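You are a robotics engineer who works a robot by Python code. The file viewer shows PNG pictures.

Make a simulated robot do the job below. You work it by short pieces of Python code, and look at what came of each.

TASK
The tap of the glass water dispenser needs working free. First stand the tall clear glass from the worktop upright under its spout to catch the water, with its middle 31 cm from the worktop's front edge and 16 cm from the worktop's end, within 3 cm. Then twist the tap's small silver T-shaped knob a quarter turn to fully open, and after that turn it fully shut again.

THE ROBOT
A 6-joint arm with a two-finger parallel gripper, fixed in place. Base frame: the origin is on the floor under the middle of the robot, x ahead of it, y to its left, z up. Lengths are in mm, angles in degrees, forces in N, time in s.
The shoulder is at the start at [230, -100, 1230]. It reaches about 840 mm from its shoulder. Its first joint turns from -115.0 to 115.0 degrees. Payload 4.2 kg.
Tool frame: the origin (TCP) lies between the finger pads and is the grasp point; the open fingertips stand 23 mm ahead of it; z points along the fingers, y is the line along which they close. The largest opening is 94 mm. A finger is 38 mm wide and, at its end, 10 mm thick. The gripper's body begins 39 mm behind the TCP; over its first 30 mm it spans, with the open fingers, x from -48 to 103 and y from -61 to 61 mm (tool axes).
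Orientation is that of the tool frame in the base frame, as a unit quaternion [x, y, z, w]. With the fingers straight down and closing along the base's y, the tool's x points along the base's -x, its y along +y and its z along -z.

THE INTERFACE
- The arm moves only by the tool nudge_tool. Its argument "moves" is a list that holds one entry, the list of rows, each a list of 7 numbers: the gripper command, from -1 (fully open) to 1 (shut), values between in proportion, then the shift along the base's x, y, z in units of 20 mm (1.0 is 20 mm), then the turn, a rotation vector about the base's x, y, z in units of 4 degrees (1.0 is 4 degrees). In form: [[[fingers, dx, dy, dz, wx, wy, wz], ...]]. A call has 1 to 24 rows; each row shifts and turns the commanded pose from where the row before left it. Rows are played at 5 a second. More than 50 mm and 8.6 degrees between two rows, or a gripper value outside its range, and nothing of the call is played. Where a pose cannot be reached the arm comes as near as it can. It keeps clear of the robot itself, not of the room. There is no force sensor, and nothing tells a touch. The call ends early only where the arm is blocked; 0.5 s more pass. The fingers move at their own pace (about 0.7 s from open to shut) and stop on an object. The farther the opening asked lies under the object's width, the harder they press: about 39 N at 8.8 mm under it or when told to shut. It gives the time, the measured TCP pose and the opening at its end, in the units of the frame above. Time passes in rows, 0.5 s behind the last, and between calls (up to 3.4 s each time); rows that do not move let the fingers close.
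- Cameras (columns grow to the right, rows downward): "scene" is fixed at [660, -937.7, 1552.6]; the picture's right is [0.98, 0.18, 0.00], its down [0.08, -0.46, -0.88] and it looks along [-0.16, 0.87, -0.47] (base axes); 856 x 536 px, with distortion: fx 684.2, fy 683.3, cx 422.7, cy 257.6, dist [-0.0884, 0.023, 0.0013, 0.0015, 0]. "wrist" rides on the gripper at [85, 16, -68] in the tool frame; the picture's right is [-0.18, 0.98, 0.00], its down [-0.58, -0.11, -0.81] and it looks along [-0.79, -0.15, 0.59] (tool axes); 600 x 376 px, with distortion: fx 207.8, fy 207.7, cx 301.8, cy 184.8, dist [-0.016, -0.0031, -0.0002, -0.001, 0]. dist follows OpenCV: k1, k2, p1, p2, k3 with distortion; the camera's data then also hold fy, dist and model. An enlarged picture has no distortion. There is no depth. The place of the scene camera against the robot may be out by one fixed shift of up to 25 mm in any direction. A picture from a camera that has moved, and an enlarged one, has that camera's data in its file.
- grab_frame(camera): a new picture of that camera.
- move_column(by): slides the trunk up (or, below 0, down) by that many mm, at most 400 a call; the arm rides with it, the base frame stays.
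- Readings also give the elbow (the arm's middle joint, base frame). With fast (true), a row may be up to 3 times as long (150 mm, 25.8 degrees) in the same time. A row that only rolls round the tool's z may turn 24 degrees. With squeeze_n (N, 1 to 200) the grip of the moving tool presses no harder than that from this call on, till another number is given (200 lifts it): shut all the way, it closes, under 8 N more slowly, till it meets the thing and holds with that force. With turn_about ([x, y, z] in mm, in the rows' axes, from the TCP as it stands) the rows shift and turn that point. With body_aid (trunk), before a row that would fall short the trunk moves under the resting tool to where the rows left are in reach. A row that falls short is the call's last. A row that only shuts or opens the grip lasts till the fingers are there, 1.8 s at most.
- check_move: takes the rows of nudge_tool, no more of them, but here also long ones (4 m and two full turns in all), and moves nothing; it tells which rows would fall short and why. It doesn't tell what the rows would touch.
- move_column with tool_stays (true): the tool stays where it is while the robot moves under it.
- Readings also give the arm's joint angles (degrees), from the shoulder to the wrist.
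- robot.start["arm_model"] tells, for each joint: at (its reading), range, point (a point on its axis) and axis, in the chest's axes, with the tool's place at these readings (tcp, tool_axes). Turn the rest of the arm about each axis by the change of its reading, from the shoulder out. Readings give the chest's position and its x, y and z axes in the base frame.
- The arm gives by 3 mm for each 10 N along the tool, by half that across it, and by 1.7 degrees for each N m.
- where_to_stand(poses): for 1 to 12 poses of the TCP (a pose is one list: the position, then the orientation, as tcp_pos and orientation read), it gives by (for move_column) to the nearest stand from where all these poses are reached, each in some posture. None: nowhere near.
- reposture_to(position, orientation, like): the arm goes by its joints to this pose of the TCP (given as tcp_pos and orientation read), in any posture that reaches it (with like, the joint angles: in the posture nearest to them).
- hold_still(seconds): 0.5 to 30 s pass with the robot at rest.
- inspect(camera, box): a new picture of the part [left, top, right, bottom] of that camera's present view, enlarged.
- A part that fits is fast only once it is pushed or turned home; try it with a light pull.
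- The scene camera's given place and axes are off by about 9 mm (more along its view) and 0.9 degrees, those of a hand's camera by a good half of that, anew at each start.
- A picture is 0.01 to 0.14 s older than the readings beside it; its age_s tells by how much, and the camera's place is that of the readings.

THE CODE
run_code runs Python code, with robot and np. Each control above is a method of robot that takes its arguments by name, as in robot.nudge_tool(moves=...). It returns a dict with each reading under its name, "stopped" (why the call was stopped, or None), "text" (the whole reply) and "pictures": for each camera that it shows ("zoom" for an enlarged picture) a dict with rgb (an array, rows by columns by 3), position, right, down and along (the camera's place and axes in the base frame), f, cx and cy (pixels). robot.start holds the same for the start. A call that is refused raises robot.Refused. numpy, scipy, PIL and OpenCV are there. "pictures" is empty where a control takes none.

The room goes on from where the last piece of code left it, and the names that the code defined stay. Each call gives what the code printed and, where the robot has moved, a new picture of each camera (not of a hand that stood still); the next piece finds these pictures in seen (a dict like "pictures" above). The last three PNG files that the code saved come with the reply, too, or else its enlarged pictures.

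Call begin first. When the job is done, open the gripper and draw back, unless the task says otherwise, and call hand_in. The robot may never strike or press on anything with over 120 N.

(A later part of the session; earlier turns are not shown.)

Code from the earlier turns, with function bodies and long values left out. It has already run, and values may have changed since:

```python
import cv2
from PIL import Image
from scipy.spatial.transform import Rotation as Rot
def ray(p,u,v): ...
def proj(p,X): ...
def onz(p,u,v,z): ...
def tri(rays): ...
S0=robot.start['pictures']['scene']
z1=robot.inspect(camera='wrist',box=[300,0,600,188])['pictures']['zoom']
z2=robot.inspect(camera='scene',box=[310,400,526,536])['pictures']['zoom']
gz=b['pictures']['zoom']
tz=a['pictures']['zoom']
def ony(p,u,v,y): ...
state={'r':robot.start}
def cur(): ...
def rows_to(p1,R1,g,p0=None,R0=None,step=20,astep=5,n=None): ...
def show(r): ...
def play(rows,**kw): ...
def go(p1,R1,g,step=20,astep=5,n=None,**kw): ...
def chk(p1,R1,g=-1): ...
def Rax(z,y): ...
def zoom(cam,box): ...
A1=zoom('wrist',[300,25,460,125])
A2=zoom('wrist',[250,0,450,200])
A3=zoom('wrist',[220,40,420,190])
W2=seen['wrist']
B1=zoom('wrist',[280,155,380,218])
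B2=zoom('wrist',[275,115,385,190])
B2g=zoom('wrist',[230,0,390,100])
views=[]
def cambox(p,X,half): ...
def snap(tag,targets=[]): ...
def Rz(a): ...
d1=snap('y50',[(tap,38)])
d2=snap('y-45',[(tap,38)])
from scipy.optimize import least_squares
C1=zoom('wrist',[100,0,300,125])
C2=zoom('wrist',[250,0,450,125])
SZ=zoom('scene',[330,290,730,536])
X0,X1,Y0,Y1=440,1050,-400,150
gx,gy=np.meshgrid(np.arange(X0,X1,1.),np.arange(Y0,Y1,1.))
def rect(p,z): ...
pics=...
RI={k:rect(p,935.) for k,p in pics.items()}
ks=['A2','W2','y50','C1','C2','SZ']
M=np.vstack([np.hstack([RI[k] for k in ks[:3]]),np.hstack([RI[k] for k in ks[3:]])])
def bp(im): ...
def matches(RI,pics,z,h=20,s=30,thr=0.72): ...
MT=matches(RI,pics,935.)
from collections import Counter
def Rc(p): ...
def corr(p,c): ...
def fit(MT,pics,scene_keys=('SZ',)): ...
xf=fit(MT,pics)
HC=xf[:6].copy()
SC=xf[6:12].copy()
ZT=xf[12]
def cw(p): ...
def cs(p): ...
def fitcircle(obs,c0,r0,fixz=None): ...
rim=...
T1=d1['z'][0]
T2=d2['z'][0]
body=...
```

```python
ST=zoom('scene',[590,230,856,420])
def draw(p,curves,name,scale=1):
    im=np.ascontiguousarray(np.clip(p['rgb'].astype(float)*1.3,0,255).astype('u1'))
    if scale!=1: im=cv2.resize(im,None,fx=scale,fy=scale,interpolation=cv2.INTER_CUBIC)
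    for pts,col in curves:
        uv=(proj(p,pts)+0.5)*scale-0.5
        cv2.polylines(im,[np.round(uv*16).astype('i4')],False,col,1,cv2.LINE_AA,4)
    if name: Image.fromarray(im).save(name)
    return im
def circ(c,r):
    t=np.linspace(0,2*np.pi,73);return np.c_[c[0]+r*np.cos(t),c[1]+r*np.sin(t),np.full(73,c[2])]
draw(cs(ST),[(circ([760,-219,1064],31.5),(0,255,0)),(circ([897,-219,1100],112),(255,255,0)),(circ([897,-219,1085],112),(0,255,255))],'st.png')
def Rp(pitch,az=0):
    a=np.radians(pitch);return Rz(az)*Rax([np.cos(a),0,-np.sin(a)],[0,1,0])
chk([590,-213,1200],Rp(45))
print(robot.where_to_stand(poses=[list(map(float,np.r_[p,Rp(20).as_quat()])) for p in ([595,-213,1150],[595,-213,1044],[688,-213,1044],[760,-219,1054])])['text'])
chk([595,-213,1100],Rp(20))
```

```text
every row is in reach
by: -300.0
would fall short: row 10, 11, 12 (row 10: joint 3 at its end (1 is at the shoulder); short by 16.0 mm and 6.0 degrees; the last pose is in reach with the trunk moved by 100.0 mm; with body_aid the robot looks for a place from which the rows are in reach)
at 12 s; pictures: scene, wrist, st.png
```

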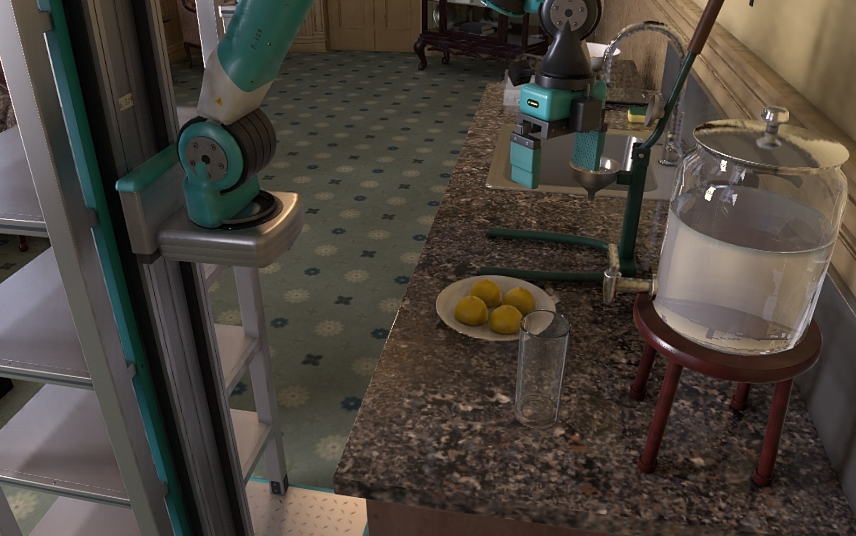

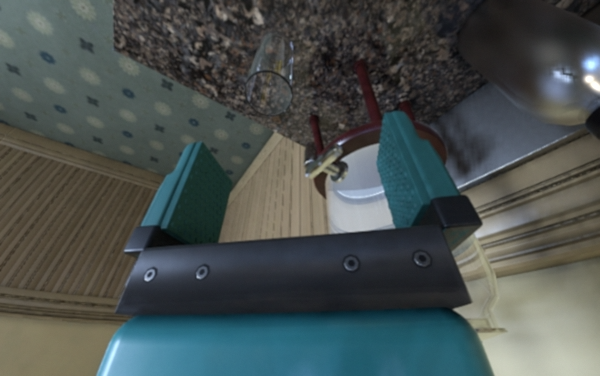

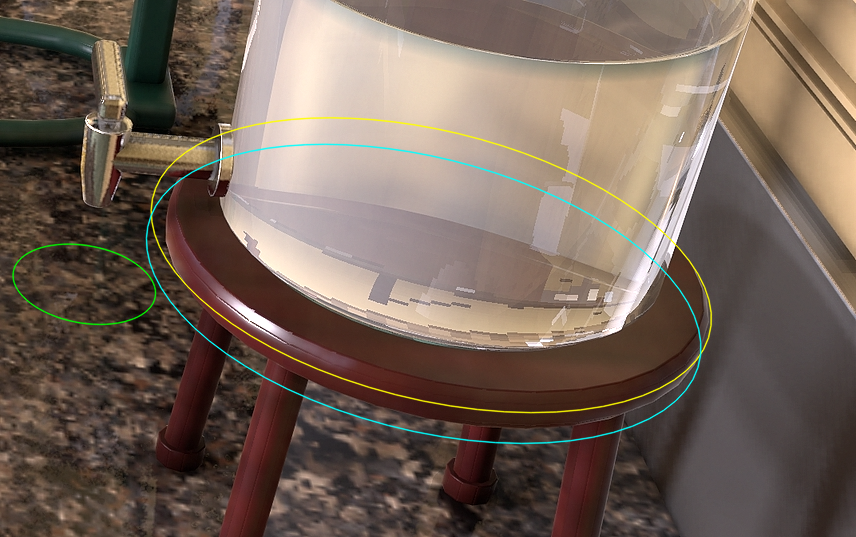

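```python
AM=robot.start['arm_model']
at=np.array(AM['at']);PT=np.array(AM['point']);AX=np.array(AM['axis']);RG=np.array(AM['range'])
def fk(q,cz):
    R=Rot.identity();t=np.zeros(3);pts=[]
    for i in range(7):
        pts.append(R.apply(PT[i])+t)
        if i==2: continue
        Ri=Rot.from_rotvec(AX[i]/np.linalg.norm(AX[i])*np.radians(q[i]-at[i]))
        t=t+R.apply(PT[i]-Ri.apply(PT[i]));R=R*Ri
    ch=np.array([230.9,-1.2,cz])
    return R.apply(AM['tcp'])+t+ch,R*Rot.from_matrix(np.array(AM['tool_axes']).T),np.array(pts)+ch
idx=[0,1,3,4,5,6]
def ik(p,R,cz,q0=None):
    q=np.array(state['r']['joint angles'] if q0 is None else q0,float)
    def res(x):
        q[idx]=x;pp,RR,_=fk(q,cz);return np.r_[pp-p,200*(RR*R.inv()).as_rotvec()]
    s=least_squares(res,np.clip(q[idx],RG[idx,0]+.1,RG[idx,1]-.1),bounds=(RG[idx,0],RG[idx,1]));res(s.x);return q.copy(),np.linalg.norm(s.fun)
print(fk(state['r']['joint angles'],1229.5)[0],cur()[0])
for cz in [930,1030,1130,1230,1330,1390]:
    print('cz',cz)
    for p,R in [([620,-213,1180],Rp(45)),([615,-213,1110],Rp(22)),([615,-213,1050],Rp(22)),([688,-213,1044],Rp(22)),([760,-219,1050],Rp(22))]:
        q,e=ik(np.array(p,float),R,cz,[15,30,0,100,0,0,0]);print('  ',p,q,round(e,1),fk(q,cz)[2][[3,4,5]].round().tolist())
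```

```text
[ 685.4 -140.8 1254.1] [ 685.2 -140.5 1255.1]
cz 930
   [620, -213, 1180] [ 30.5  -8.8   0.  101.2 -29.3  42.9  -1.7] 0.0 [[216.0, -92.0, 1281.0], [419.0, -212.0, 1308.0], [495.0, -213.0, 1305.0]]
   [615, -213, 1110] [ 36.8 -12.2   0.  129.3 -33.8  -0.3 -15.9] 0.0 [[200.0, -78.0, 1280.0], [380.0, -213.0, 1205.0], [451.0, -213.0, 1176.0]]
   [615, -213, 1050] [ 37.1  -6.9   0.  137.5 -34.8 -11.3 -23.6] 0.0 [[226.0, -97.0, 1282.0], [387.0, -219.0, 1157.0], [451.0, -213.0, 1116.0]]
   [688, -213, 1044] [ 27.    3.3   0.  126.7 -25.7 -14.2 -17.5] 0.0 [[281.0, -127.0, 1277.0], [462.0, -219.0, 1155.0], [524.0, -213.0, 1110.0]]
   [760, -219, 1050] [ 21.9  12.7   0.  112.6 -20.7 -11.1 -12.7] 0.0 [[335.0, -143.0, 1263.0], [532.0, -222.0, 1158.0], [596.0, -219.0, 1116.0]]
cz 1030
   [620, -213, 1180] [ 28.7  -7.9   0.  119.1 -22.2  25.8 -11.1] 0.0 [[220.0, -95.0, 1382.0], [423.0, -207.0, 1331.0], [495.0, -213.0, 1305.0]]
   [615, -213, 1110] [ 37.6  -1.6   0.  142.1 -36.8 -19.1 -29.9] 0.0 [[252.0, -117.0, 1381.0], [392.0, -226.0, 1223.0], [451.0, -213.0, 1176.0]]
   [615, -213, 1050] [ 39.    9.6   0.  147.  -42.7 -30.6 -42.2] 1.4 [[304.0, -160.0, 1369.0], [402.0, -240.0, 1169.0], [452.0, -214.0, 1117.0]]
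   [688, -213, 1044] [ 28.1  16.6   0.  134.6 -31.2 -32.4 -29.3] 0.0 [[350.0, -165.0, 1355.0], [478.0, -233.0, 1167.0], [524.0, -213.0, 1110.0]]
   [760, -219, 1050] [ 22.5  23.1   0.  120.  -23.5 -27.4 -20.1] 0.0 [[389.0, -166.0, 1338.0], [546.0, -231.0, 1172.0], [596.0, -219.0, 1116.0]]
cz 1130
   [620, -213, 1180] [ 28.1  -0.7   0.  132.1 -19.6   6.7 -18.3] 0.0 [[259.0, -116.0, 1480.0], [435.0, -210.0, 1353.0], [495.0, -213.0, 1305.0]]
   [615, -213, 1110] [ 39.7  18.5   0.  147.  -46.9 -35.  -50.1] 10.9 [[343.0, -194.0, 1450.0], [415.0, -254.0, 1233.0], [461.0, -220.0, 1182.0]]
   [615, -213, 1050] [ 41.9  35.    0.  147.  -59.1 -42.5 -68.8] 16.7 [[402.0, -255.0, 1396.0], [423.0, -274.0, 1160.0], [466.0, -224.0, 1121.0]]
   [688, -213, 1044] [ 30.8  36.1   0.  136.5 -45.  -47.8 -49.1] 0.0 [[433.0, -222.0, 1391.0], [490.0, -256.0, 1164.0], [524.0, -213.0, 1110.0]]
   [760, -219, 1050] [ 23.6  37.6   0.  121.9 -29.7 -41.7 -30.1] 0.0 [[453.0, -198.0, 1385.0], [560.0, -244.0, 1178.0], [596.0, -219.0, 1116.0]]
cz 1230
   [620, -213, 1180] [ 28.2  13.3   0.  140.1 -20.2 -13.9 -25.8] 0.0 [[333.0, -156.0, 1562.0], [454.0, -221.0, 1369.0], [495.0, -213.0, 1305.0]]
   [615, -213, 1110] [ 43.8  48.4   0.  147.  -72.4 -46.5 -87.6] 14.4 [[437.0, -299.0, 1435.0], [418.0, -280.0, 1200.0], [463.0, -224.0, 1178.0]]
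   [615, -213, 1050] [  44.9   63.1    0.   145.4  -84.   -48.5 -105.1] 11.8 [[463.0, -333.0, 1356.0], [407.0, -277.0, 1133.0], [458.0, -221.0, 1126.0]]
   [688, -213, 1044] [ 33.8  59.4   0.  131.4 -66.6 -55.8 -76.4] 0.0 [[496.0, -279.0, 1377.0], [490.0, -274.0, 1140.0], [524.0, -213.0, 1110.0]]
   [760, -219, 1050] [ 25.1  54.8   0.  117.9 -39.4 -51.6 -42.8] 0.0 [[508.0, -231.0, 1402.0], [569.0, -260.0, 1175.0], [596.0, -219.0, 1116.0]]
cz 1330
   [620, -213, 1180] [ 29.3  32.9   0.  141.8 -24.4 -33.3 -35.6] 0.0 [[423.0, -209.0, 1604.0], [474.0, -237.0, 1374.0], [495.0, -213.0, 1305.0]]
   [615, -213, 1110] [  45.1   69.8    0.   140.5  -84.   -48.1 -106.5] 17.3 [[471.0, -343.0, 1416.0], [410.0, -281.0, 1196.0], [461.0, -225.0, 1189.0]]
   [615, -213, 1050] [  45.5   80.     0.   131.8  -84.   -47.4 -107.6] 21.4 [[477.0, -351.0, 1355.0], [412.0, -285.0, 1137.0], [463.0, -229.0, 1130.0]]
   [688, -213, 1044] [ 34.7  79.5   0.  119.3 -78.3 -57.4 -90.7] 0.0 [[519.0, -300.0, 1358.0], [486.0, -277.0, 1125.0], [524.0, -213.0, 1110.0]]
   [760, -219, 1050] [ 26.4  72.3   0.  108.  -48.  -56.3 -53.3] 0.0 [[539.0, -254.0, 1402.0], [571.0, -270.0, 1167.0], [596.0, -219.0, 1116.0]]
cz 1390
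   [620, -213, 1180] [ 30.4  45.7   0.  139.6 -28.9 -42.3 -42.9] 0.0 [[469.0, -241.0, 1608.0], [482.0, -248.0, 1372.0], [495.0, -213.0, 1305.0]]
   [615, -213, 1110] [  45.5   80.     0.   131.8  -84.   -47.4 -107.6] 21.4 [[477.0, -351.0, 1415.0], [412.0, -285.0, 1197.0], [463.0, -229.0, 1190.0]]
   [615, -213, 1050] [  45.6   90.1    0.   121.5  -84.   -47.1 -107.6] 21.0 [[476.0, -351.0, 1353.0], [411.0, -285.0, 1134.0], [463.0, -230.0, 1128.0]]
   [688, -213, 1044] [ 34.7  89.2   0.  109.5 -78.2 -57.4 -90.6] 0.0 [[519.0, -300.0, 1359.0], [486.0, -277.0, 1125.0], [524.0, -213.0, 1110.0]]
   [760, -219, 1050] [ 26.7  82.4   0.   99.4 -50.  -57.1 -55.7] 0.0 [[545.0, -259.0, 1400.0], [571.0, -272.0, 1165.0], [596.0, -219.0, 1116.0]]
at 12 s; pictures: none, as the robot has not moved
```

```python
r=go([630,-213,1220],Rp(60),-1,step=20,astep=5)
r=robot.move_column(by=-290,tool_stays=True);state['r']=r;print(r['text'])
chk([620,-213,1150],Rp(35))
```

```text
t 14.7 tcp [629.4, -212.4, 1219.0] q [-0.002, 0.966, -0.002, 0.26] w 93.8 J [22.3, 8.7, 0.0, 127.4, -11.2, 15.3, -16.8] elbow [312.6, -133.6, 1568.2] chest 1229.5 stopped None
time: 19.6
tcp_pos: [629.2, -211.9, 1220.6]
orientation: [-0.001, 0.966, -0.002, 0.26]
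grip_width: 93.8
joint angles: [27.8, 0.9, 0.0, 79.8, -37.5, 67.8, 10.7]
elbow: [266.2, -119.7, 1291.5]
trunk travel left (down, up): [-535.0, 455.0]
chest position: [229.9, 0.5, 941.5]
chest axes: [[1.0, 0.0, 0.0], [0.0, 1.0, 0.0001], [0.0, -0.0001, 1.0]]
every row is in reach
at 20 s; pictures: scene, wrist
```

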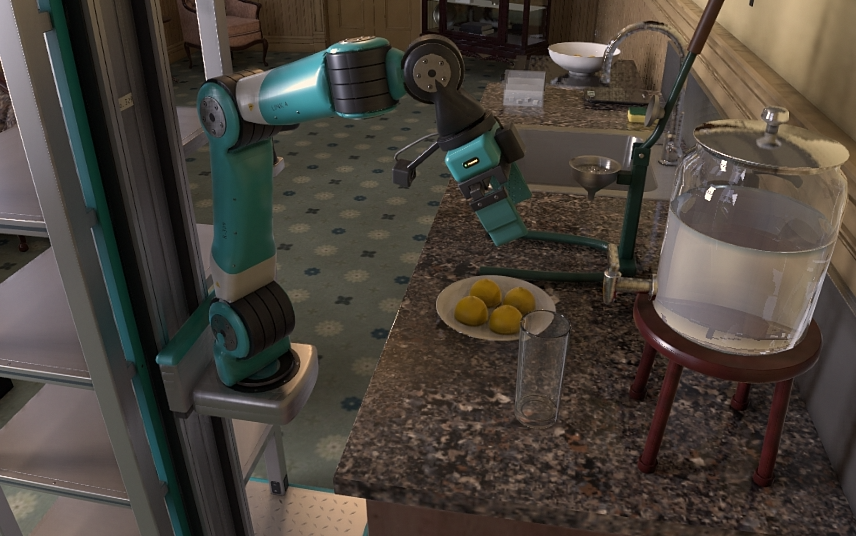

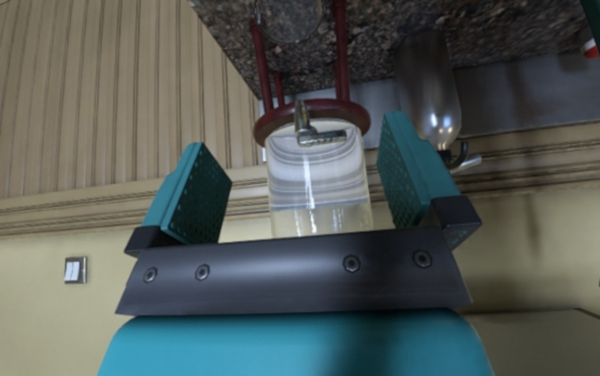

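```python
r=go([685,-208,1180],Rp(45),-1,step=15,astep=4);robot.hold_still(seconds=0.5)
d3=snap('level',[([760,-205,1140],42)])
L1=d3['z'][0]
def boxc(c0,c1):
    x0,y0,z0=c0;x1,y1,z1=c1
    return np.array([[x0,y0,z0],[x1,y0,z0],[x1,y1,z0],[x0,y1,z0],[x0,y0,z0],[x0,y0,z1],[x1,y0,z1],[x1,y0,z0],[x1,y0,z1],[x1,y1,z1],[x1,y1,z0],[x1,y1,z1],[x0,y1,z1],[x0,y1,z0],[x0,y1,z1],[x0,y0,z1]],float)
cv=[(boxc([754.5,-225,1152],[765.5,-169.5,1163]),(0,255,0)),(circ([760,-218.8,1147.6],9.9),(255,0,0)),(circ([760,-218.8,1106],5.5),(255,0,0))]
ims=[draw(cw(p),cv,None) for p in (L1,B2,T1,T2)]
ims=[cv2.resize(i,(600,377)) for i in ims]
Image.fromarray(np.vstack([np.hstack(ims[:2]),np.hstack(ims[2:])])).save('tapfit.png')
draw(cs(tz),cv,'tapfit2.png');
```

```text
t 20.9 tcp [685.6, -208.1, 1179.1] q [-0.001, 0.924, 0.0, 0.382] w 93.8 J [22.7, 0.6, 0.0, 93.6, -21.2, 41.4, -2.2] elbow [263.9, -113.9, 1288.6] chest 941.5 stopped None
at 21 s; pictures: scene, wrist, tapfit.png, tapfit2.png
```

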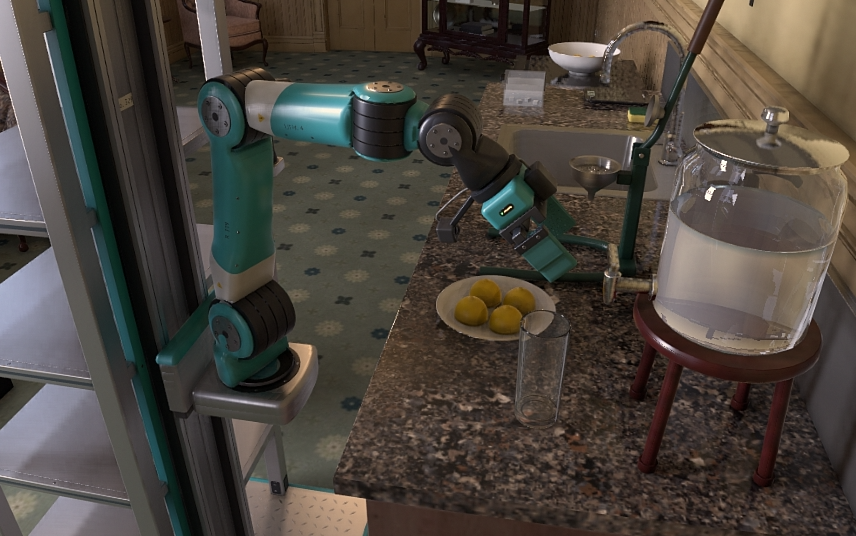

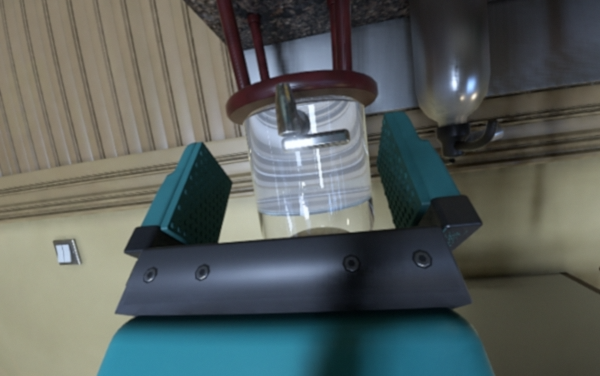

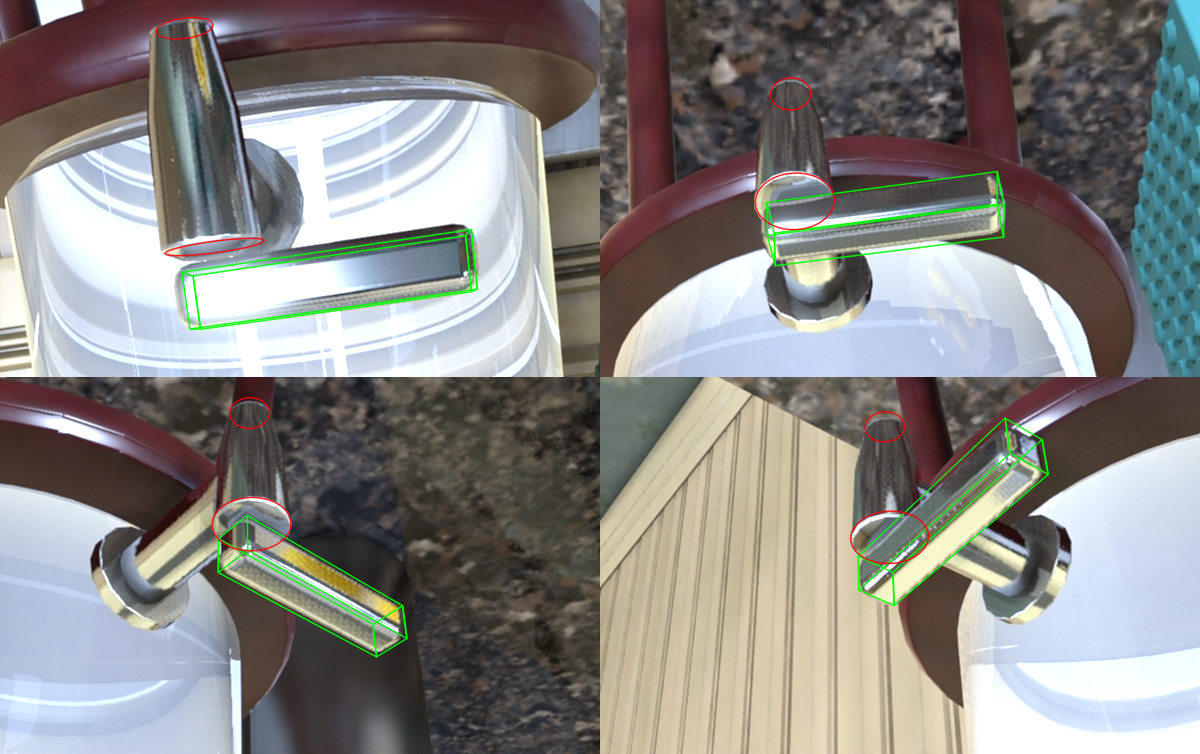

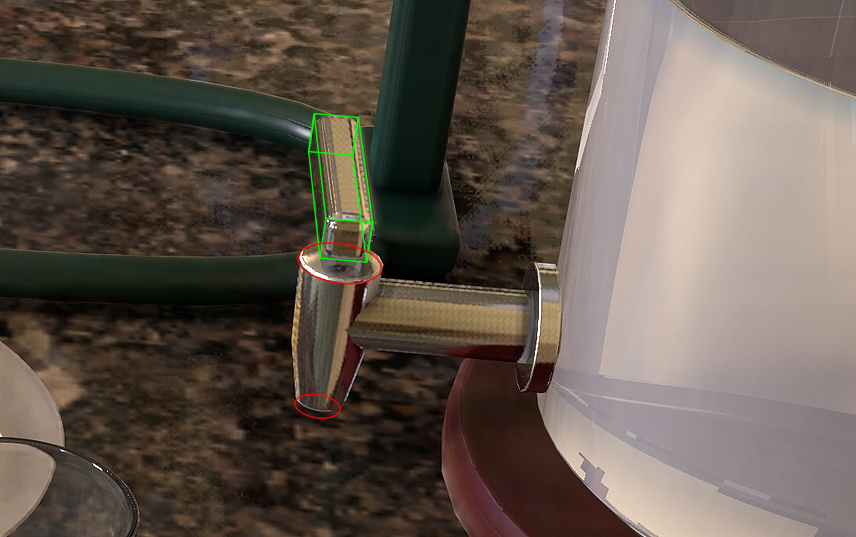

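```python
r=go([620,-213,1160],Rp(38),-1,step=15,astep=4)
chk([615,-213,1058],Rp(20))
r=go([615,-213,1058],Rp(20),-1,step=12,astep=3);robot.hold_still(seconds=0.5)
full=robot.grab_frame(camera='wrist')['pictures']['wrist']
draw(cw(full),[(circ([688.4,-213,1064],31.5),(0,255,0)),(circ([688.4,-213,1040],31.5),(255,0,0))],'w.png',2);
```

```text
t 22.9 tcp [618.8, -212.8, 1159.6] q [0.002, 0.899, 0.003, 0.438] w 93.8 J [31.9, -10.8, 0.0, 112.0, -28.5, 28.4, -6.3] elbow [202.8, -85.2, 1292.7] chest 941.5 stopped None
every row is in reach
t 25.1 tcp [617.5, -213.0, 1058.4] q [-0.001, 0.819, -0.003, 0.574] w 93.8 J [37.4, -5.8, 0.0, 138.5, -36.0, -14.9, -25.5] elbow [230.1, -100.4, 1293.0] chest 941.5 stopped None
at 26 s; pictures: scene, wrist, w.png
```

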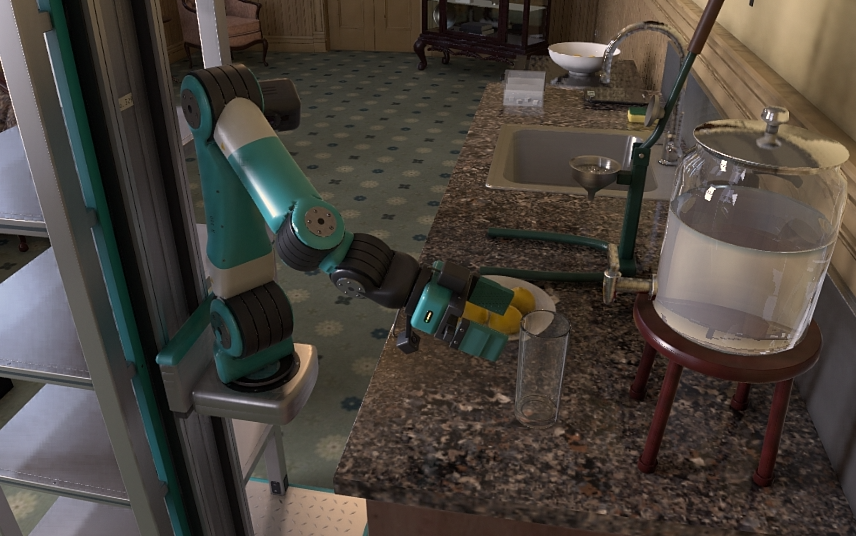

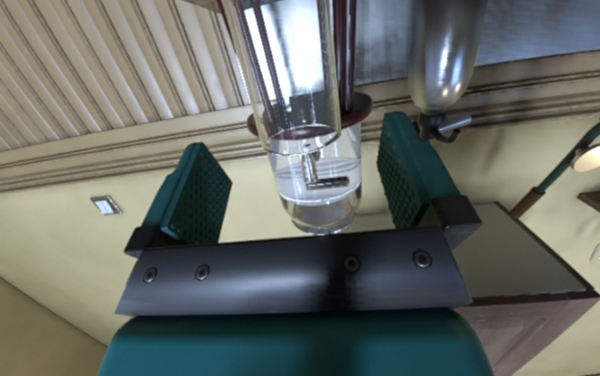

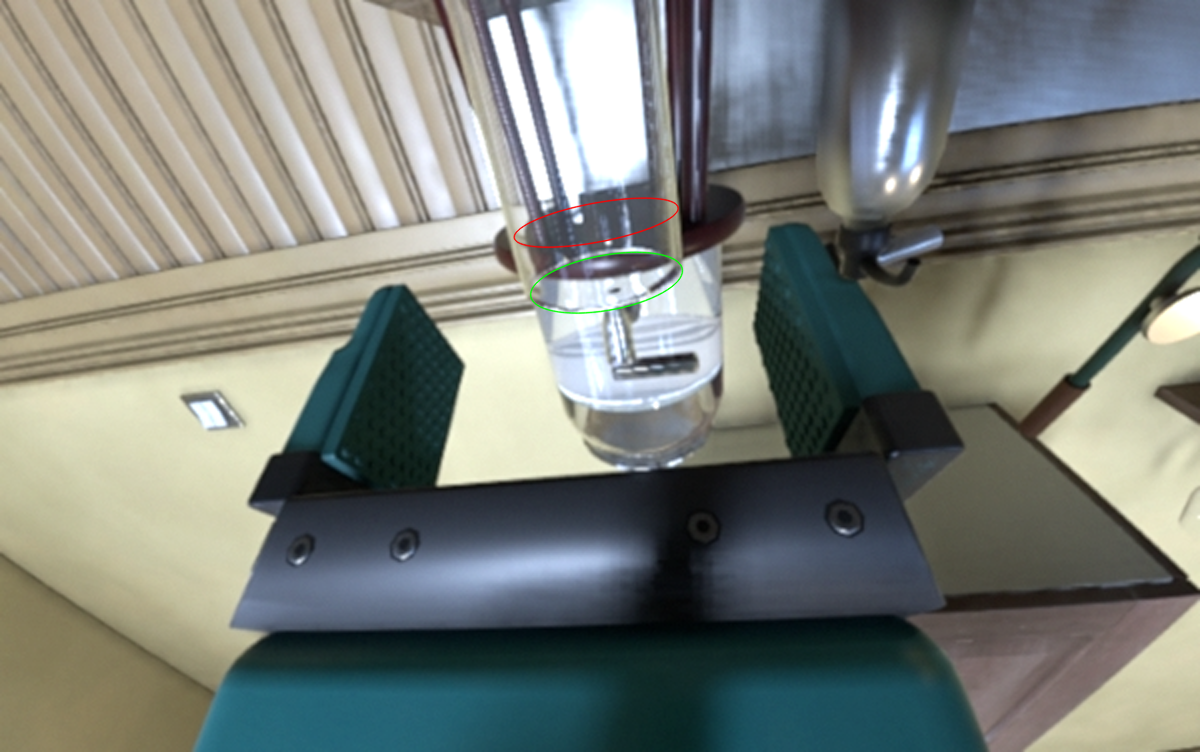

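```python
r=go([630,-213.5,1043],Rp(20),-1,step=10,astep=3)
r=go([685,-213.5,1042],Rp(20),-1,step=7,astep=3)
Z=zoom('scene',[440,270,640,440])
```

```text
t 26.4 tcp [628.4, -213.0, 1043.6] q [-0.001, 0.819, -0.003, 0.574] w 93.8 J [35.4, -2.3, 0.0, 138.4, -34.9, -18.4, -26.3] elbow [247.1, -111.7, 1292.0] chest 941.5 stopped None
t 28.7 tcp [684.6, -214.2, 1041.8] q [0.003, 0.82, 0.0, 0.573] w 93.8 J [28.1, 5.0, 0.0, 129.1, -27.9, -19.3, -20.1] elbow [287.7, -131.9, 1284.5] chest 941.5 stopped None
at 29 s; pictures: scene, wrist, 057_zoom.png
```

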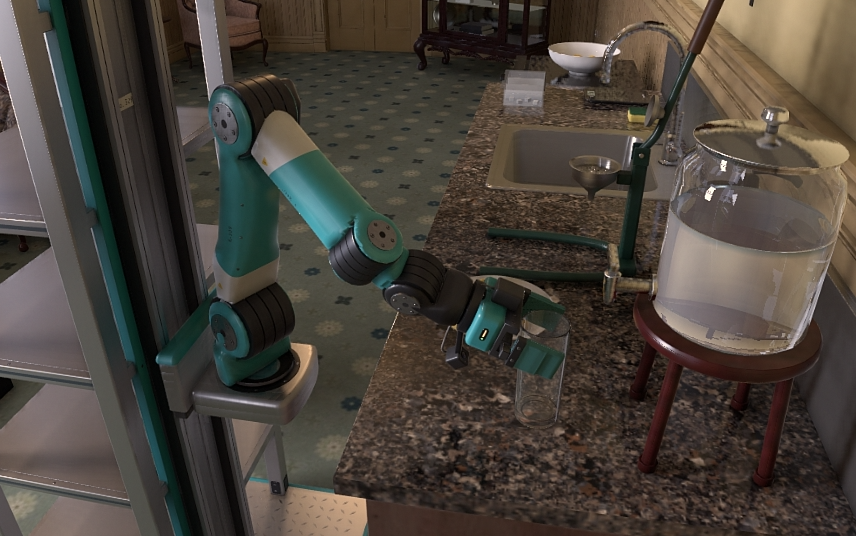

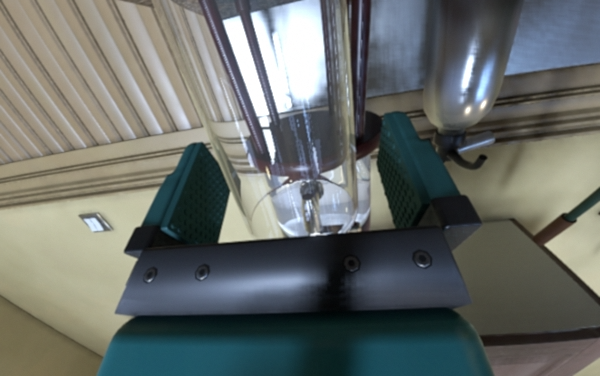

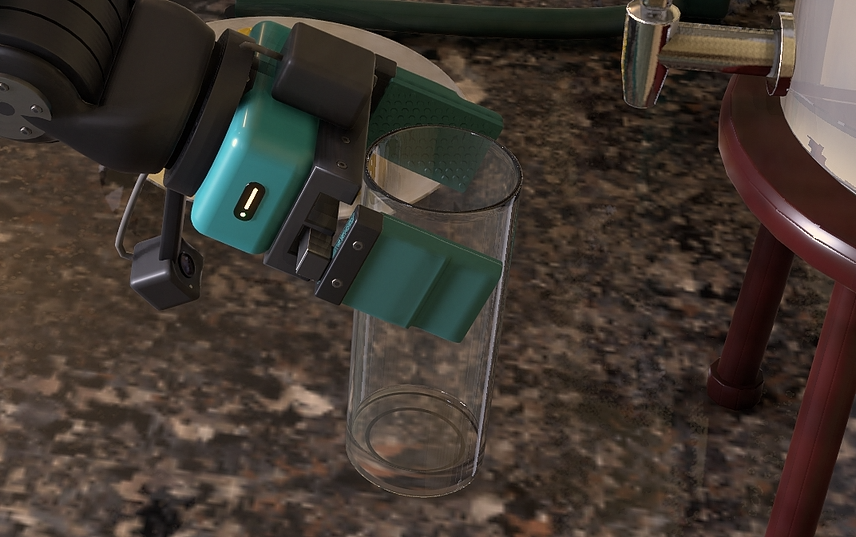

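```python
r=play([[1,0,0,0,0,0,0]]*3,squeeze_n=20)
pg,Rg=cur()
if 52<r['grip_width']<68:
    r=play([[1,0,0,0.1,0,0,0]]*4)
Z=zoom('scene',[440,270,640,440])
p,R=cur()
draw(cs(Z),[(circ(np.array([688.4,-213,1064])+p-pg,31.5),(0,255,0)),(circ(np.array([688.4,-213,ZT+1])+p-pg,30),(0,255,0))],'z.png');
```

```text
t 30.8 tcp [684.9, -214.2, 1041.3] q [-0.003, 0.82, 0.004, 0.573] w 63.1 J [28.4, 5.2, 0.0, 129.0, -28.6, -19.1, -20.7] elbow [288.2, -133.6, 1284.9] chest 941.5 stopped None
t 32.0 tcp [685.3, -215.6, 1049.6] q [-0.001, 0.82, 0.003, 0.573] w 63.1 J [28.6, 4.2, 0.0, 128.2, -28.5, -17.5, -19.8] elbow [284.9, -130.2, 1286.4] chest 941.4 stopped None
at 32 s; pictures: scene, wrist, z.png
```

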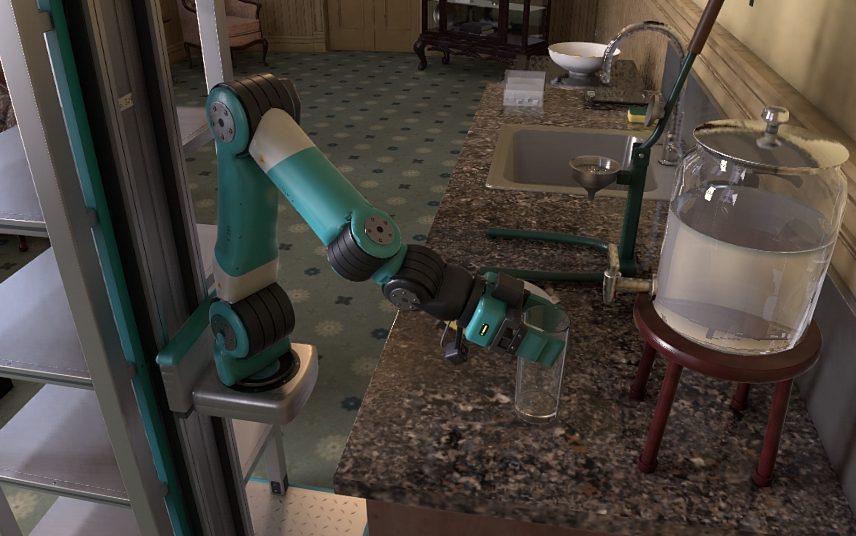

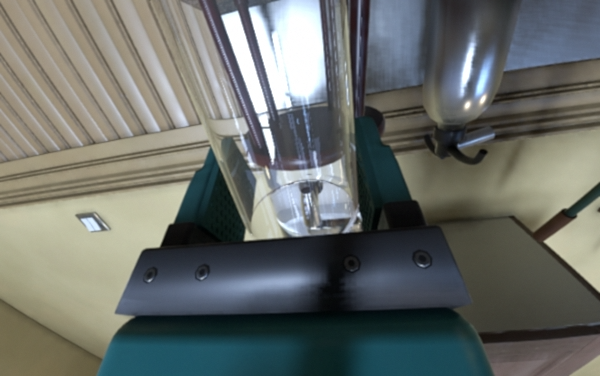

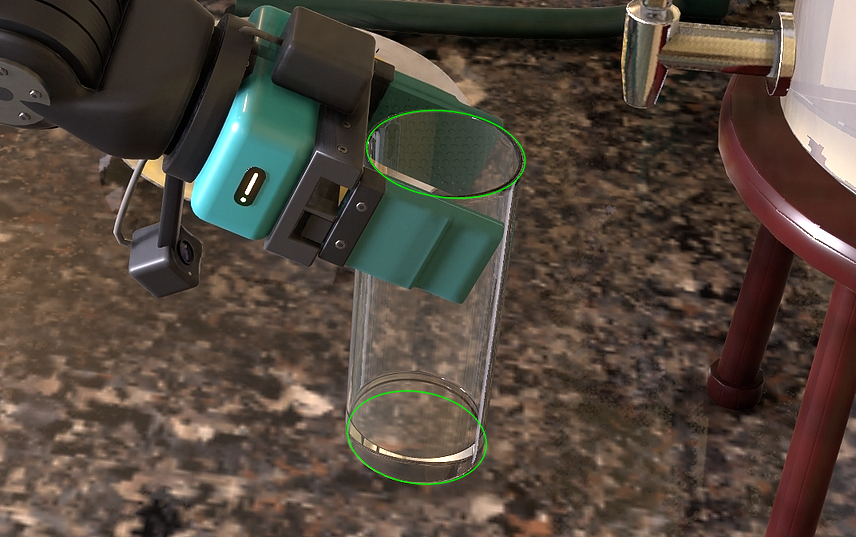

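```python
r=go([754.5,-218.5,1049.5],Rp(20),1,step=6,astep=3)
Z=zoom('scene',[500,260,700,440])
p,R=cur()
draw(cs(Z),[(circ(np.array([688.4,-213,1064])+p-pg,31.5),(0,255,0)),(circ(np.array([688.4,-213,ZT+1])+p-pg,30),(0,255,0)),(np.array([[760,-219,1105],[760,-219,ZT]]),(255,255,0))],'z.png');
```

```text
t 34.9 tcp [756.0, -216.3, 1049.2] q [0.003, 0.819, 0.0, 0.573] w 63.1 J [22.3, 13.2, 0.0, 115.6, -21.7, -16.0, -14.0] elbow [336.4, -143.0, 1272.6] chest 941.4 stopped None
at 35 s; pictures: scene, wrist, z.png
```

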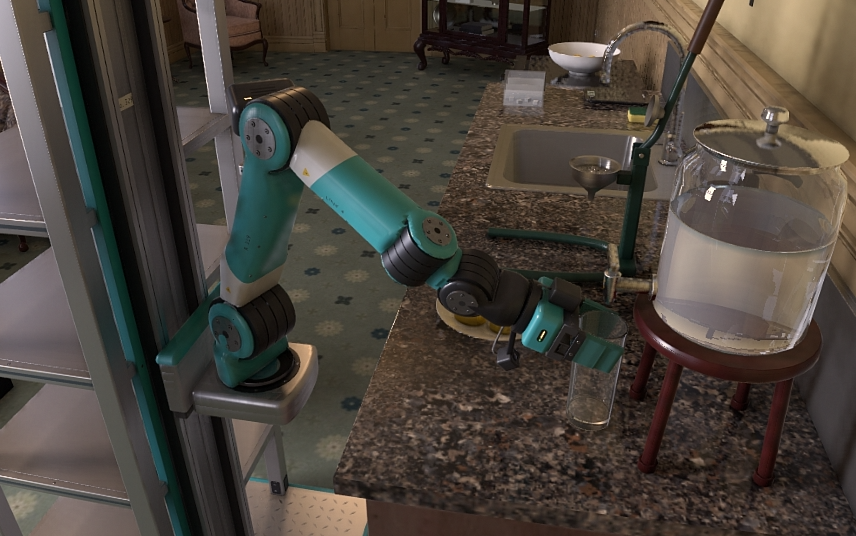

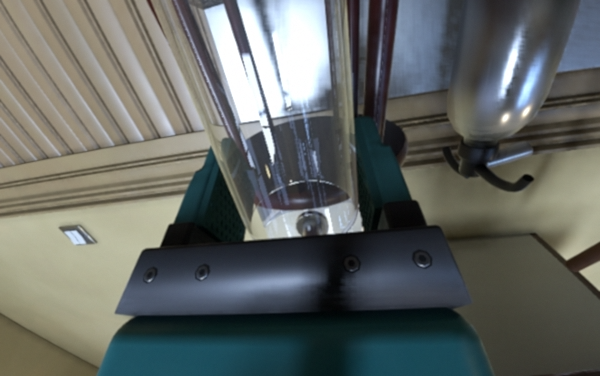

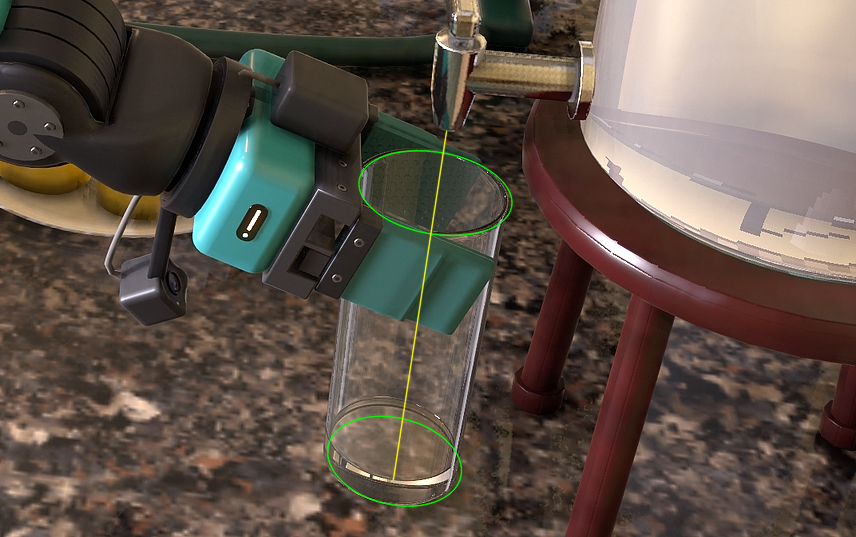

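```python
r=play([[1,0,-0.015,-0.085,0,0,0]]*5+[[1,0,0,0,0,0,0]])
Za=zoom('scene',[500,260,700,440])
r=play([[g,0,0,0,0,0,0] for g in (-0.45,-0.6,-1,-1)])
Z=zoom('scene',[500,260,700,440])
```

```text
t 36.1 tcp [754.9, -218.4, 1041.7] q [0.002, 0.82, 0.0, 0.573] w 63.1 J [22.6, 14.0, 0.0, 116.3, -22.2, -17.4, -14.9] elbow [340.7, -141.7, 1268.5] chest 941.5 stopped None
t 37.7 tcp [755.1, -218.7, 1041.4] q [0.002, 0.819, 0.0, 0.574] w 94.0 J [22.7, 14.1, 0.0, 116.2, -22.2, -17.5, -14.9] elbow [340.7, -141.7, 1268.5] chest 941.5 stopped None
at 38 s; pictures: scene, wrist, 067_zoom.png, 069_zoom.png
```

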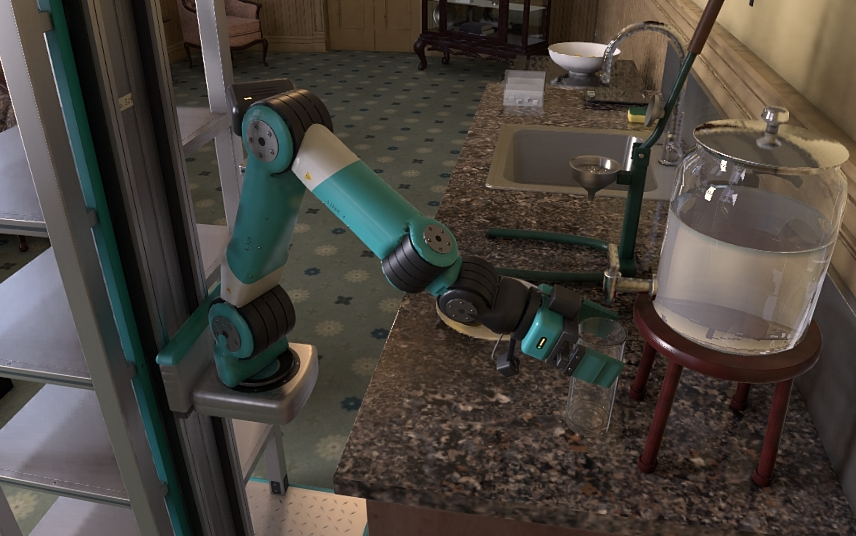

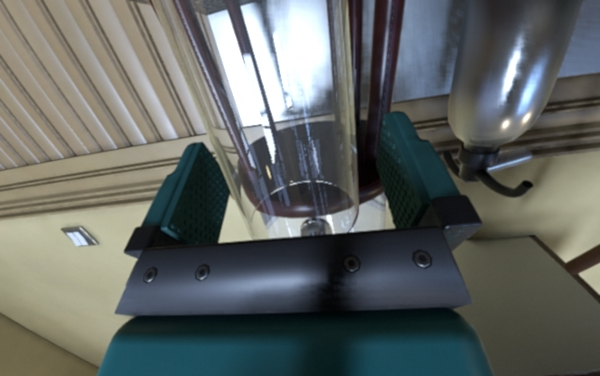

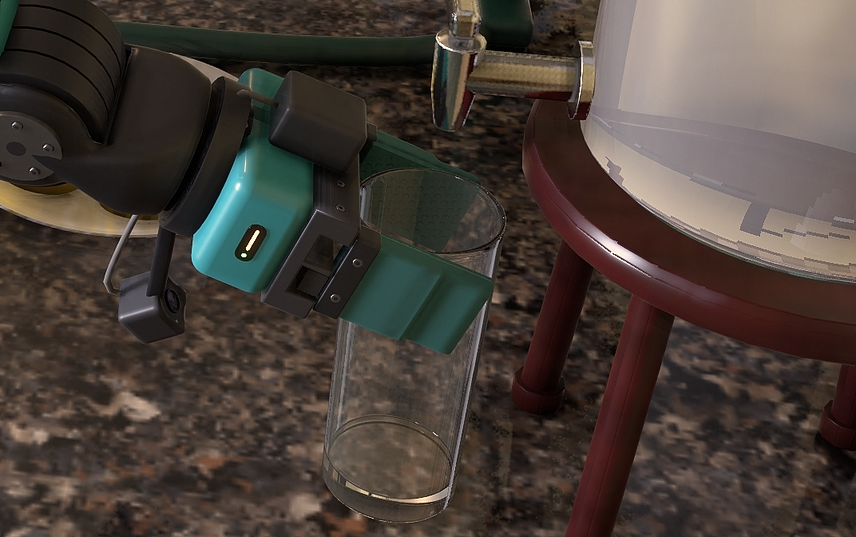

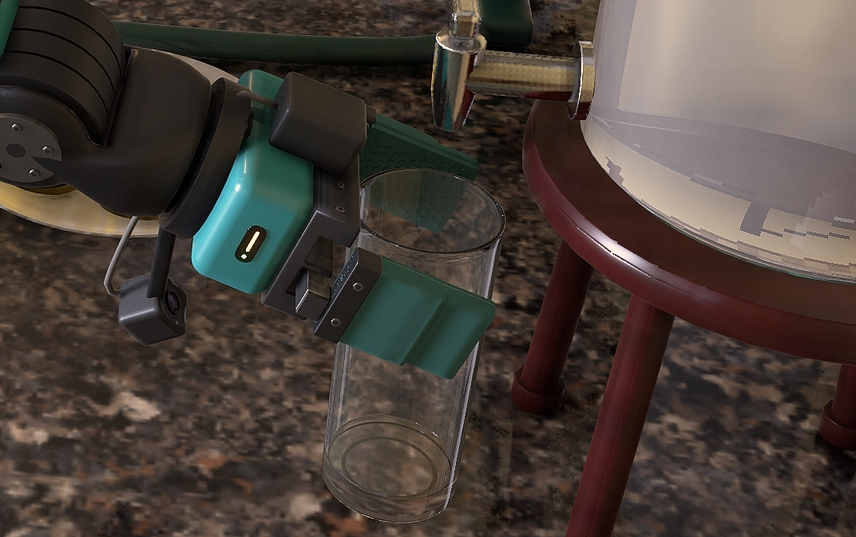

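```python
r=go([670,-218.5,1048],Rp(20),-1,step=9)
r=go([660,-218.5,1180],Rp(50),-1,step=15,astep=4)
r=go([660,-218.5,1230],Rp(75),-1,step=15,astep=5);robot.hold_still(seconds=0.5)
Z=zoom('scene',[500,260,700,440])
d4=snap('placed',[([758,-217,1030],60)])
cv=[(circ([758.5,-217.5,1064],31.8),(0,255,0)),(circ([758.5,-217.5,ZT+1],30.5),(0,255,0)),(np.array([[760,-219,1105],[760,-219,ZT]]),(255,255,0))]
draw(cs(Z),cv,'z.png');draw(cw(d4['z'][0]),cv,'w.png');
```

```text
t 40.1 tcp [669.6, -217.8, 1049.4] q [-0.001, 0.819, 0.002, 0.573] w 94.0 J [31.1, 2.7, 0.0, 130.7, -31.0, -17.7, -22.0] elbow [278.1, -126.9, 1292.2] chest 941.5 stopped None
t 42.2 tcp [658.3, -218.7, 1178.9] q [0.001, 0.94, -0.001, 0.342] w 94.0 J [26.1, -1.0, 0.0, 93.5, -24.7, 47.6, -1.6] elbow [257.5, -112.0, 1288.4] chest 941.5 stopped None
t 43.6 tcp [660.7, -218.7, 1211.9] q [-0.003, 0.978, -0.001, 0.206] w 94.0 J [27.7, 12.5, 0.0, 63.9, -54.3, 76.8, 27.6] elbow [327.6, -154.8, 1271.2] chest 939.7 stopped None
at 44 s; pictures: scene, wrist, z.png, w.png
```

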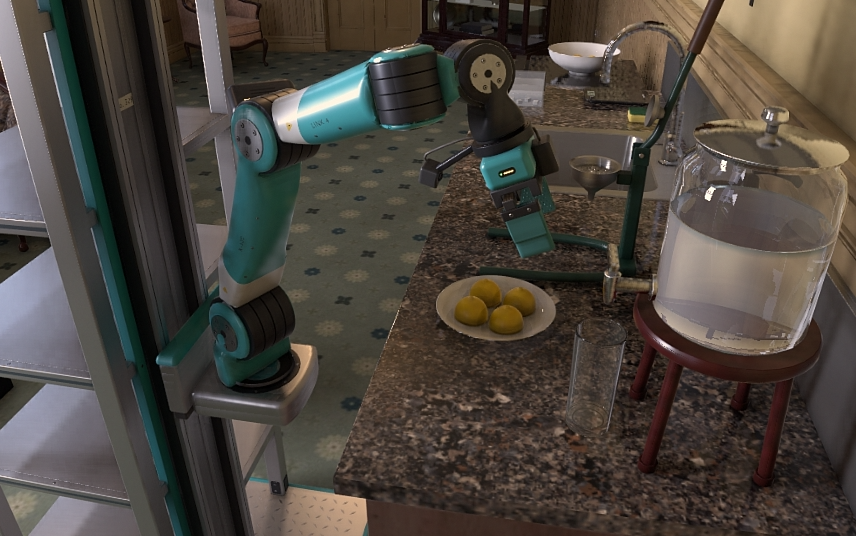

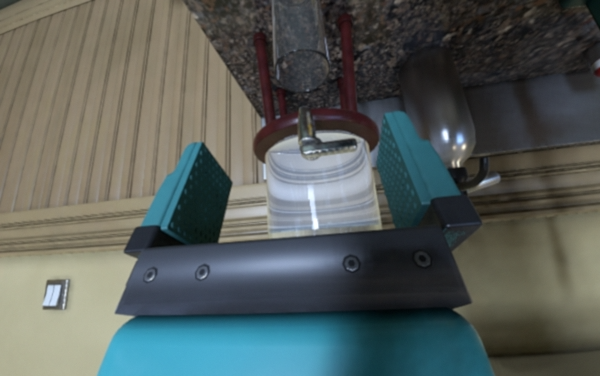

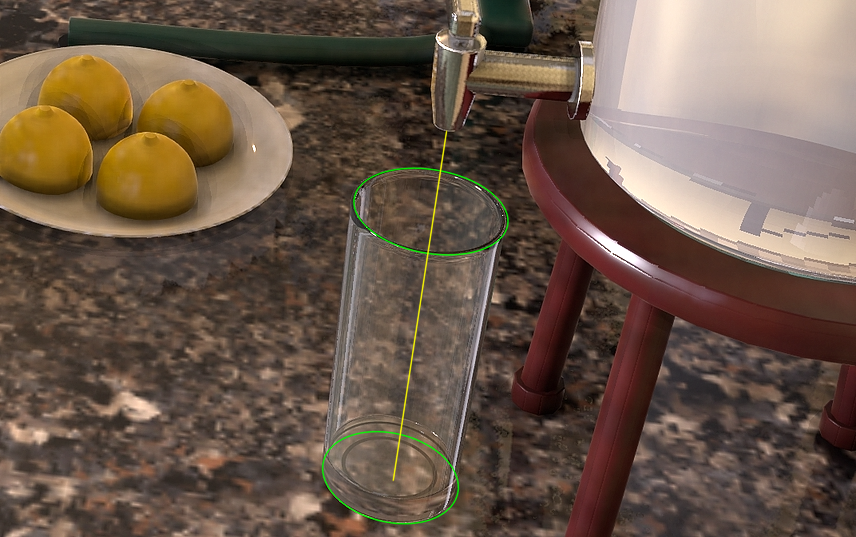

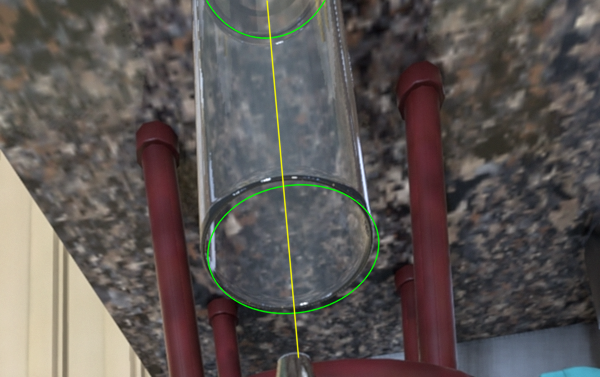

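```python
print(r['text'])
# palm and jar sizes
W=cw(d4['full']);p,R=d4['p'],d4['R']
def intool(u,v,zt):
    o,d=ray(W,u,v);o=R.inv().apply(o-p);d=R.inv().apply(d);return o+d*(zt-o[2])/d[2]
print('palm',intool(143,250,-39),intool(440,226,-39),'tips',intool(203,142,23),intool(385,113,23),intool(232,183,23),intool(377,163,23))
for u,v in [(655,275),(662,235),(672,185),(832,255),(843,205)]:
    o,d=ray(cs(S0),u,v);n=np.array([d[1],-d[0]]);n/=np.linalg.norm(n);print('jar tangent dist',(np.array([900,-219])-o[:2])@n)
print('flange',ony(cs(tz),558,325,-219))
AXP=np.array([760.,-219.,1157.])
def knobpose(ang,pitch,rad=40,dz=9):
    return AXP+Rz(ang).apply([0,rad,dz]),Rp(pitch,-90+ang)
for pitch in [35,45,55]:
  for cz in [1030,1130,1230,1330]:
    q=[20,30,0,100,0,0,0];out=[]
    for ang in [90,60,30,0,-3]:
        q,e=ik(*knobpose(ang,pitch),cz,q);out.append((q[idx].round().astype(int).tolist(),round(e,1)))
    print(pitch,cz,out[0],out[2],out[3])
```

```text
time: 43.6
tcp_pos: [660.7, -218.7, 1211.9]
orientation: [-0.003, 0.978, -0.001, 0.206]
grip_width: 94.0
joint angles: [27.7, 12.5, 0.0, 63.9, -54.3, 76.8, 27.6]
elbow: [327.6, -154.8, 1271.2]
out of reach, approached as far as the arm can: row 4 (row 4: the arm can't take that pose from this posture; short by 8.0 mm and 4.0 degrees)
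joints allow a turn about the tool's z of: [150.0, -220.0]
trunk travel left (down, up): [-535.0, 455.0]
chest position: [230.0, 0.8, 939.7]
chest axes: [[1.0, 0.0, -0.0001], [0.0, 1.0, 0.0001], [0.0001, -0.0001, 1.0]]
palm [ 13.9 -61.5 -39. ] [ 15.2  51.7 -39. ] tips [ 15.3 -52.2  23. ] [16.2 48.6 23. ] [-24.5 -53.1  23. ] [-21.7  48.6  23. ]
jar tangent dist 89.46371787428195
jar tangent dist 89.86213541339345
jar tangent dist 88.8003482497853
jar tangent dist -88.39504042121608
jar tangent dist -84.26891002167379
flange [ 813.5 -219.  1135.7]
35 1030 ([23, 6, 111, -19, 10, -10], np.float64(0.0)) ([-14, 23, 90, 62, 26, 24], np.float64(0.0)) ([-15, 38, 65, 84, 36, 23], np.float64(35.5))
35 1130 ([23, 14, 121, -19, -8, -16], np.float64(0.0)) ([-14, 29, 102, 55, 17, 41], np.float64(0.0)) ([-15, 48, 67, 84, 37, 33], np.float64(8.1))
35 1230 ([23, 27, 126, -21, -25, -23], np.float64(0.0)) ([-13, 39, 107, 52, 7, 53], np.float64(0.0)) ([-15, 56, 73, 76, 36, 48], np.float64(0.0))
35 1330 ([24, 44, 125, -25, -39, -31], np.float64(0.0)) ([-13, 52, 107, 52, -1, 63], np.float64(0.0)) ([-15, 65, 75, 69, 32, 61], np.float64(0.0))
45 1030 ([21, 8, 104, -16, 24, -8], np.float64(0.0)) ([-11, 23, 85, 58, 37, 21], np.float64(0.0)) ([-13, 39, 59, 84, 45, 19], np.float64(30.7))
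45 1130 ([21, 14, 115, -15, 7, -13], np.float64(0.0)) ([-10, 27, 99, 48, 26, 37], np.float64(0.0)) ([-13, 48, 61, 83, 46, 28], np.float64(0.0))
45 1230 ([21, 26, 121, -15, -10, -18], np.float64(0.0)) ([-10, 36, 105, 43, 15, 49], np.float64(0.0)) ([-13, 51, 77, 66, 41, 52], np.float64(0.0))
45 1330 ([21, 40, 122, -16, -24, -22], np.float64(0.0)) ([-10, 48, 106, 42, 5, 58], np.float64(0.0)) ([-12, 60, 80, 58, 35, 65], np.float64(0.0))
55 1030 ([20, 11, 97, -14, 39, -7], np.float64(0.0)) ([-8, 24, 79, 54, 49, 18], np.float64(0.0)) ([-11, 39, 54, 84, 55, 16], np.float64(28.1))
55 1130 ([19, 16, 109, -12, 21, -12], np.float64(0.0)) ([-7, 26, 95, 41, 36, 35], np.float64(0.0)) ([-11, 45, 63, 75, 54, 31], np.float64(0.0))
55 1230 ([19, 26, 116, -11, 5, -15], np.float64(0.0)) ([-6, 34, 102, 35, 23, 46], np.float64(0.0)) ([-9, 47, 79, 54, 46, 56], np.float64(0.0))
55 1330 ([19, 39, 118, -11, -10, -18], np.float64(0.0)) ([-6, 45, 104, 32, 12, 54], np.float64(0.0)) ([-8, 55, 83, 46, 38, 68], np.float64(0.0))
at 44 s; pictures: none, as the robot has not moved
```

```python
def play(rows,**kw):
    for i in range(0,len(rows),24):
        r=robot.nudge_tool(moves=[rows[i:i+24]],**kw); state['r']=r
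        if 'out of reach' in r['text'] or r['stopped']: print(r['text']);break
    show(r); return r
r=robot.move_column(by=390,tool_stays=True);state['r']=r;show(r)
G35=1-2*36/94
chk([680,-140,1225],Rp(45,-45),G35)
r=go([680,-140,1225],Rp(45,-45),G35,step=15,astep=4)
PITCH=36
pk,Rk=knobpose(0,PITCH,41,7)
pre=pk-Rk.apply([0,0,62]);print(pk,pre)
chk(pre,Rk,G35)
```

```text
t 50.3 tcp [660.6, -218.7, 1211.7] q [-0.003, 0.978, -0.001, 0.206] w 94.0 J [19.9, 27.3, 0.0, 122.9, -7.9, 7.1, -17.7] elbow [410.9, -164.7, 1623.6] chest 1331.1 stopped None
every row is in reach
t 53.3 tcp [680.3, -139.2, 1225.5] q [0.355, 0.853, -0.146, 0.355] w 36.0 J [-15.1, 31.8, 0.0, 125.7, 37.9, -3.2, 53.6] elbow [440.1, -46.0, 1606.8] chest 1330.8 stopped None
[ 760. -178. 1164.] [ 760.  -127.8 1200.4]
every row is in reach
at 53 s; pictures: scene, wrist
```

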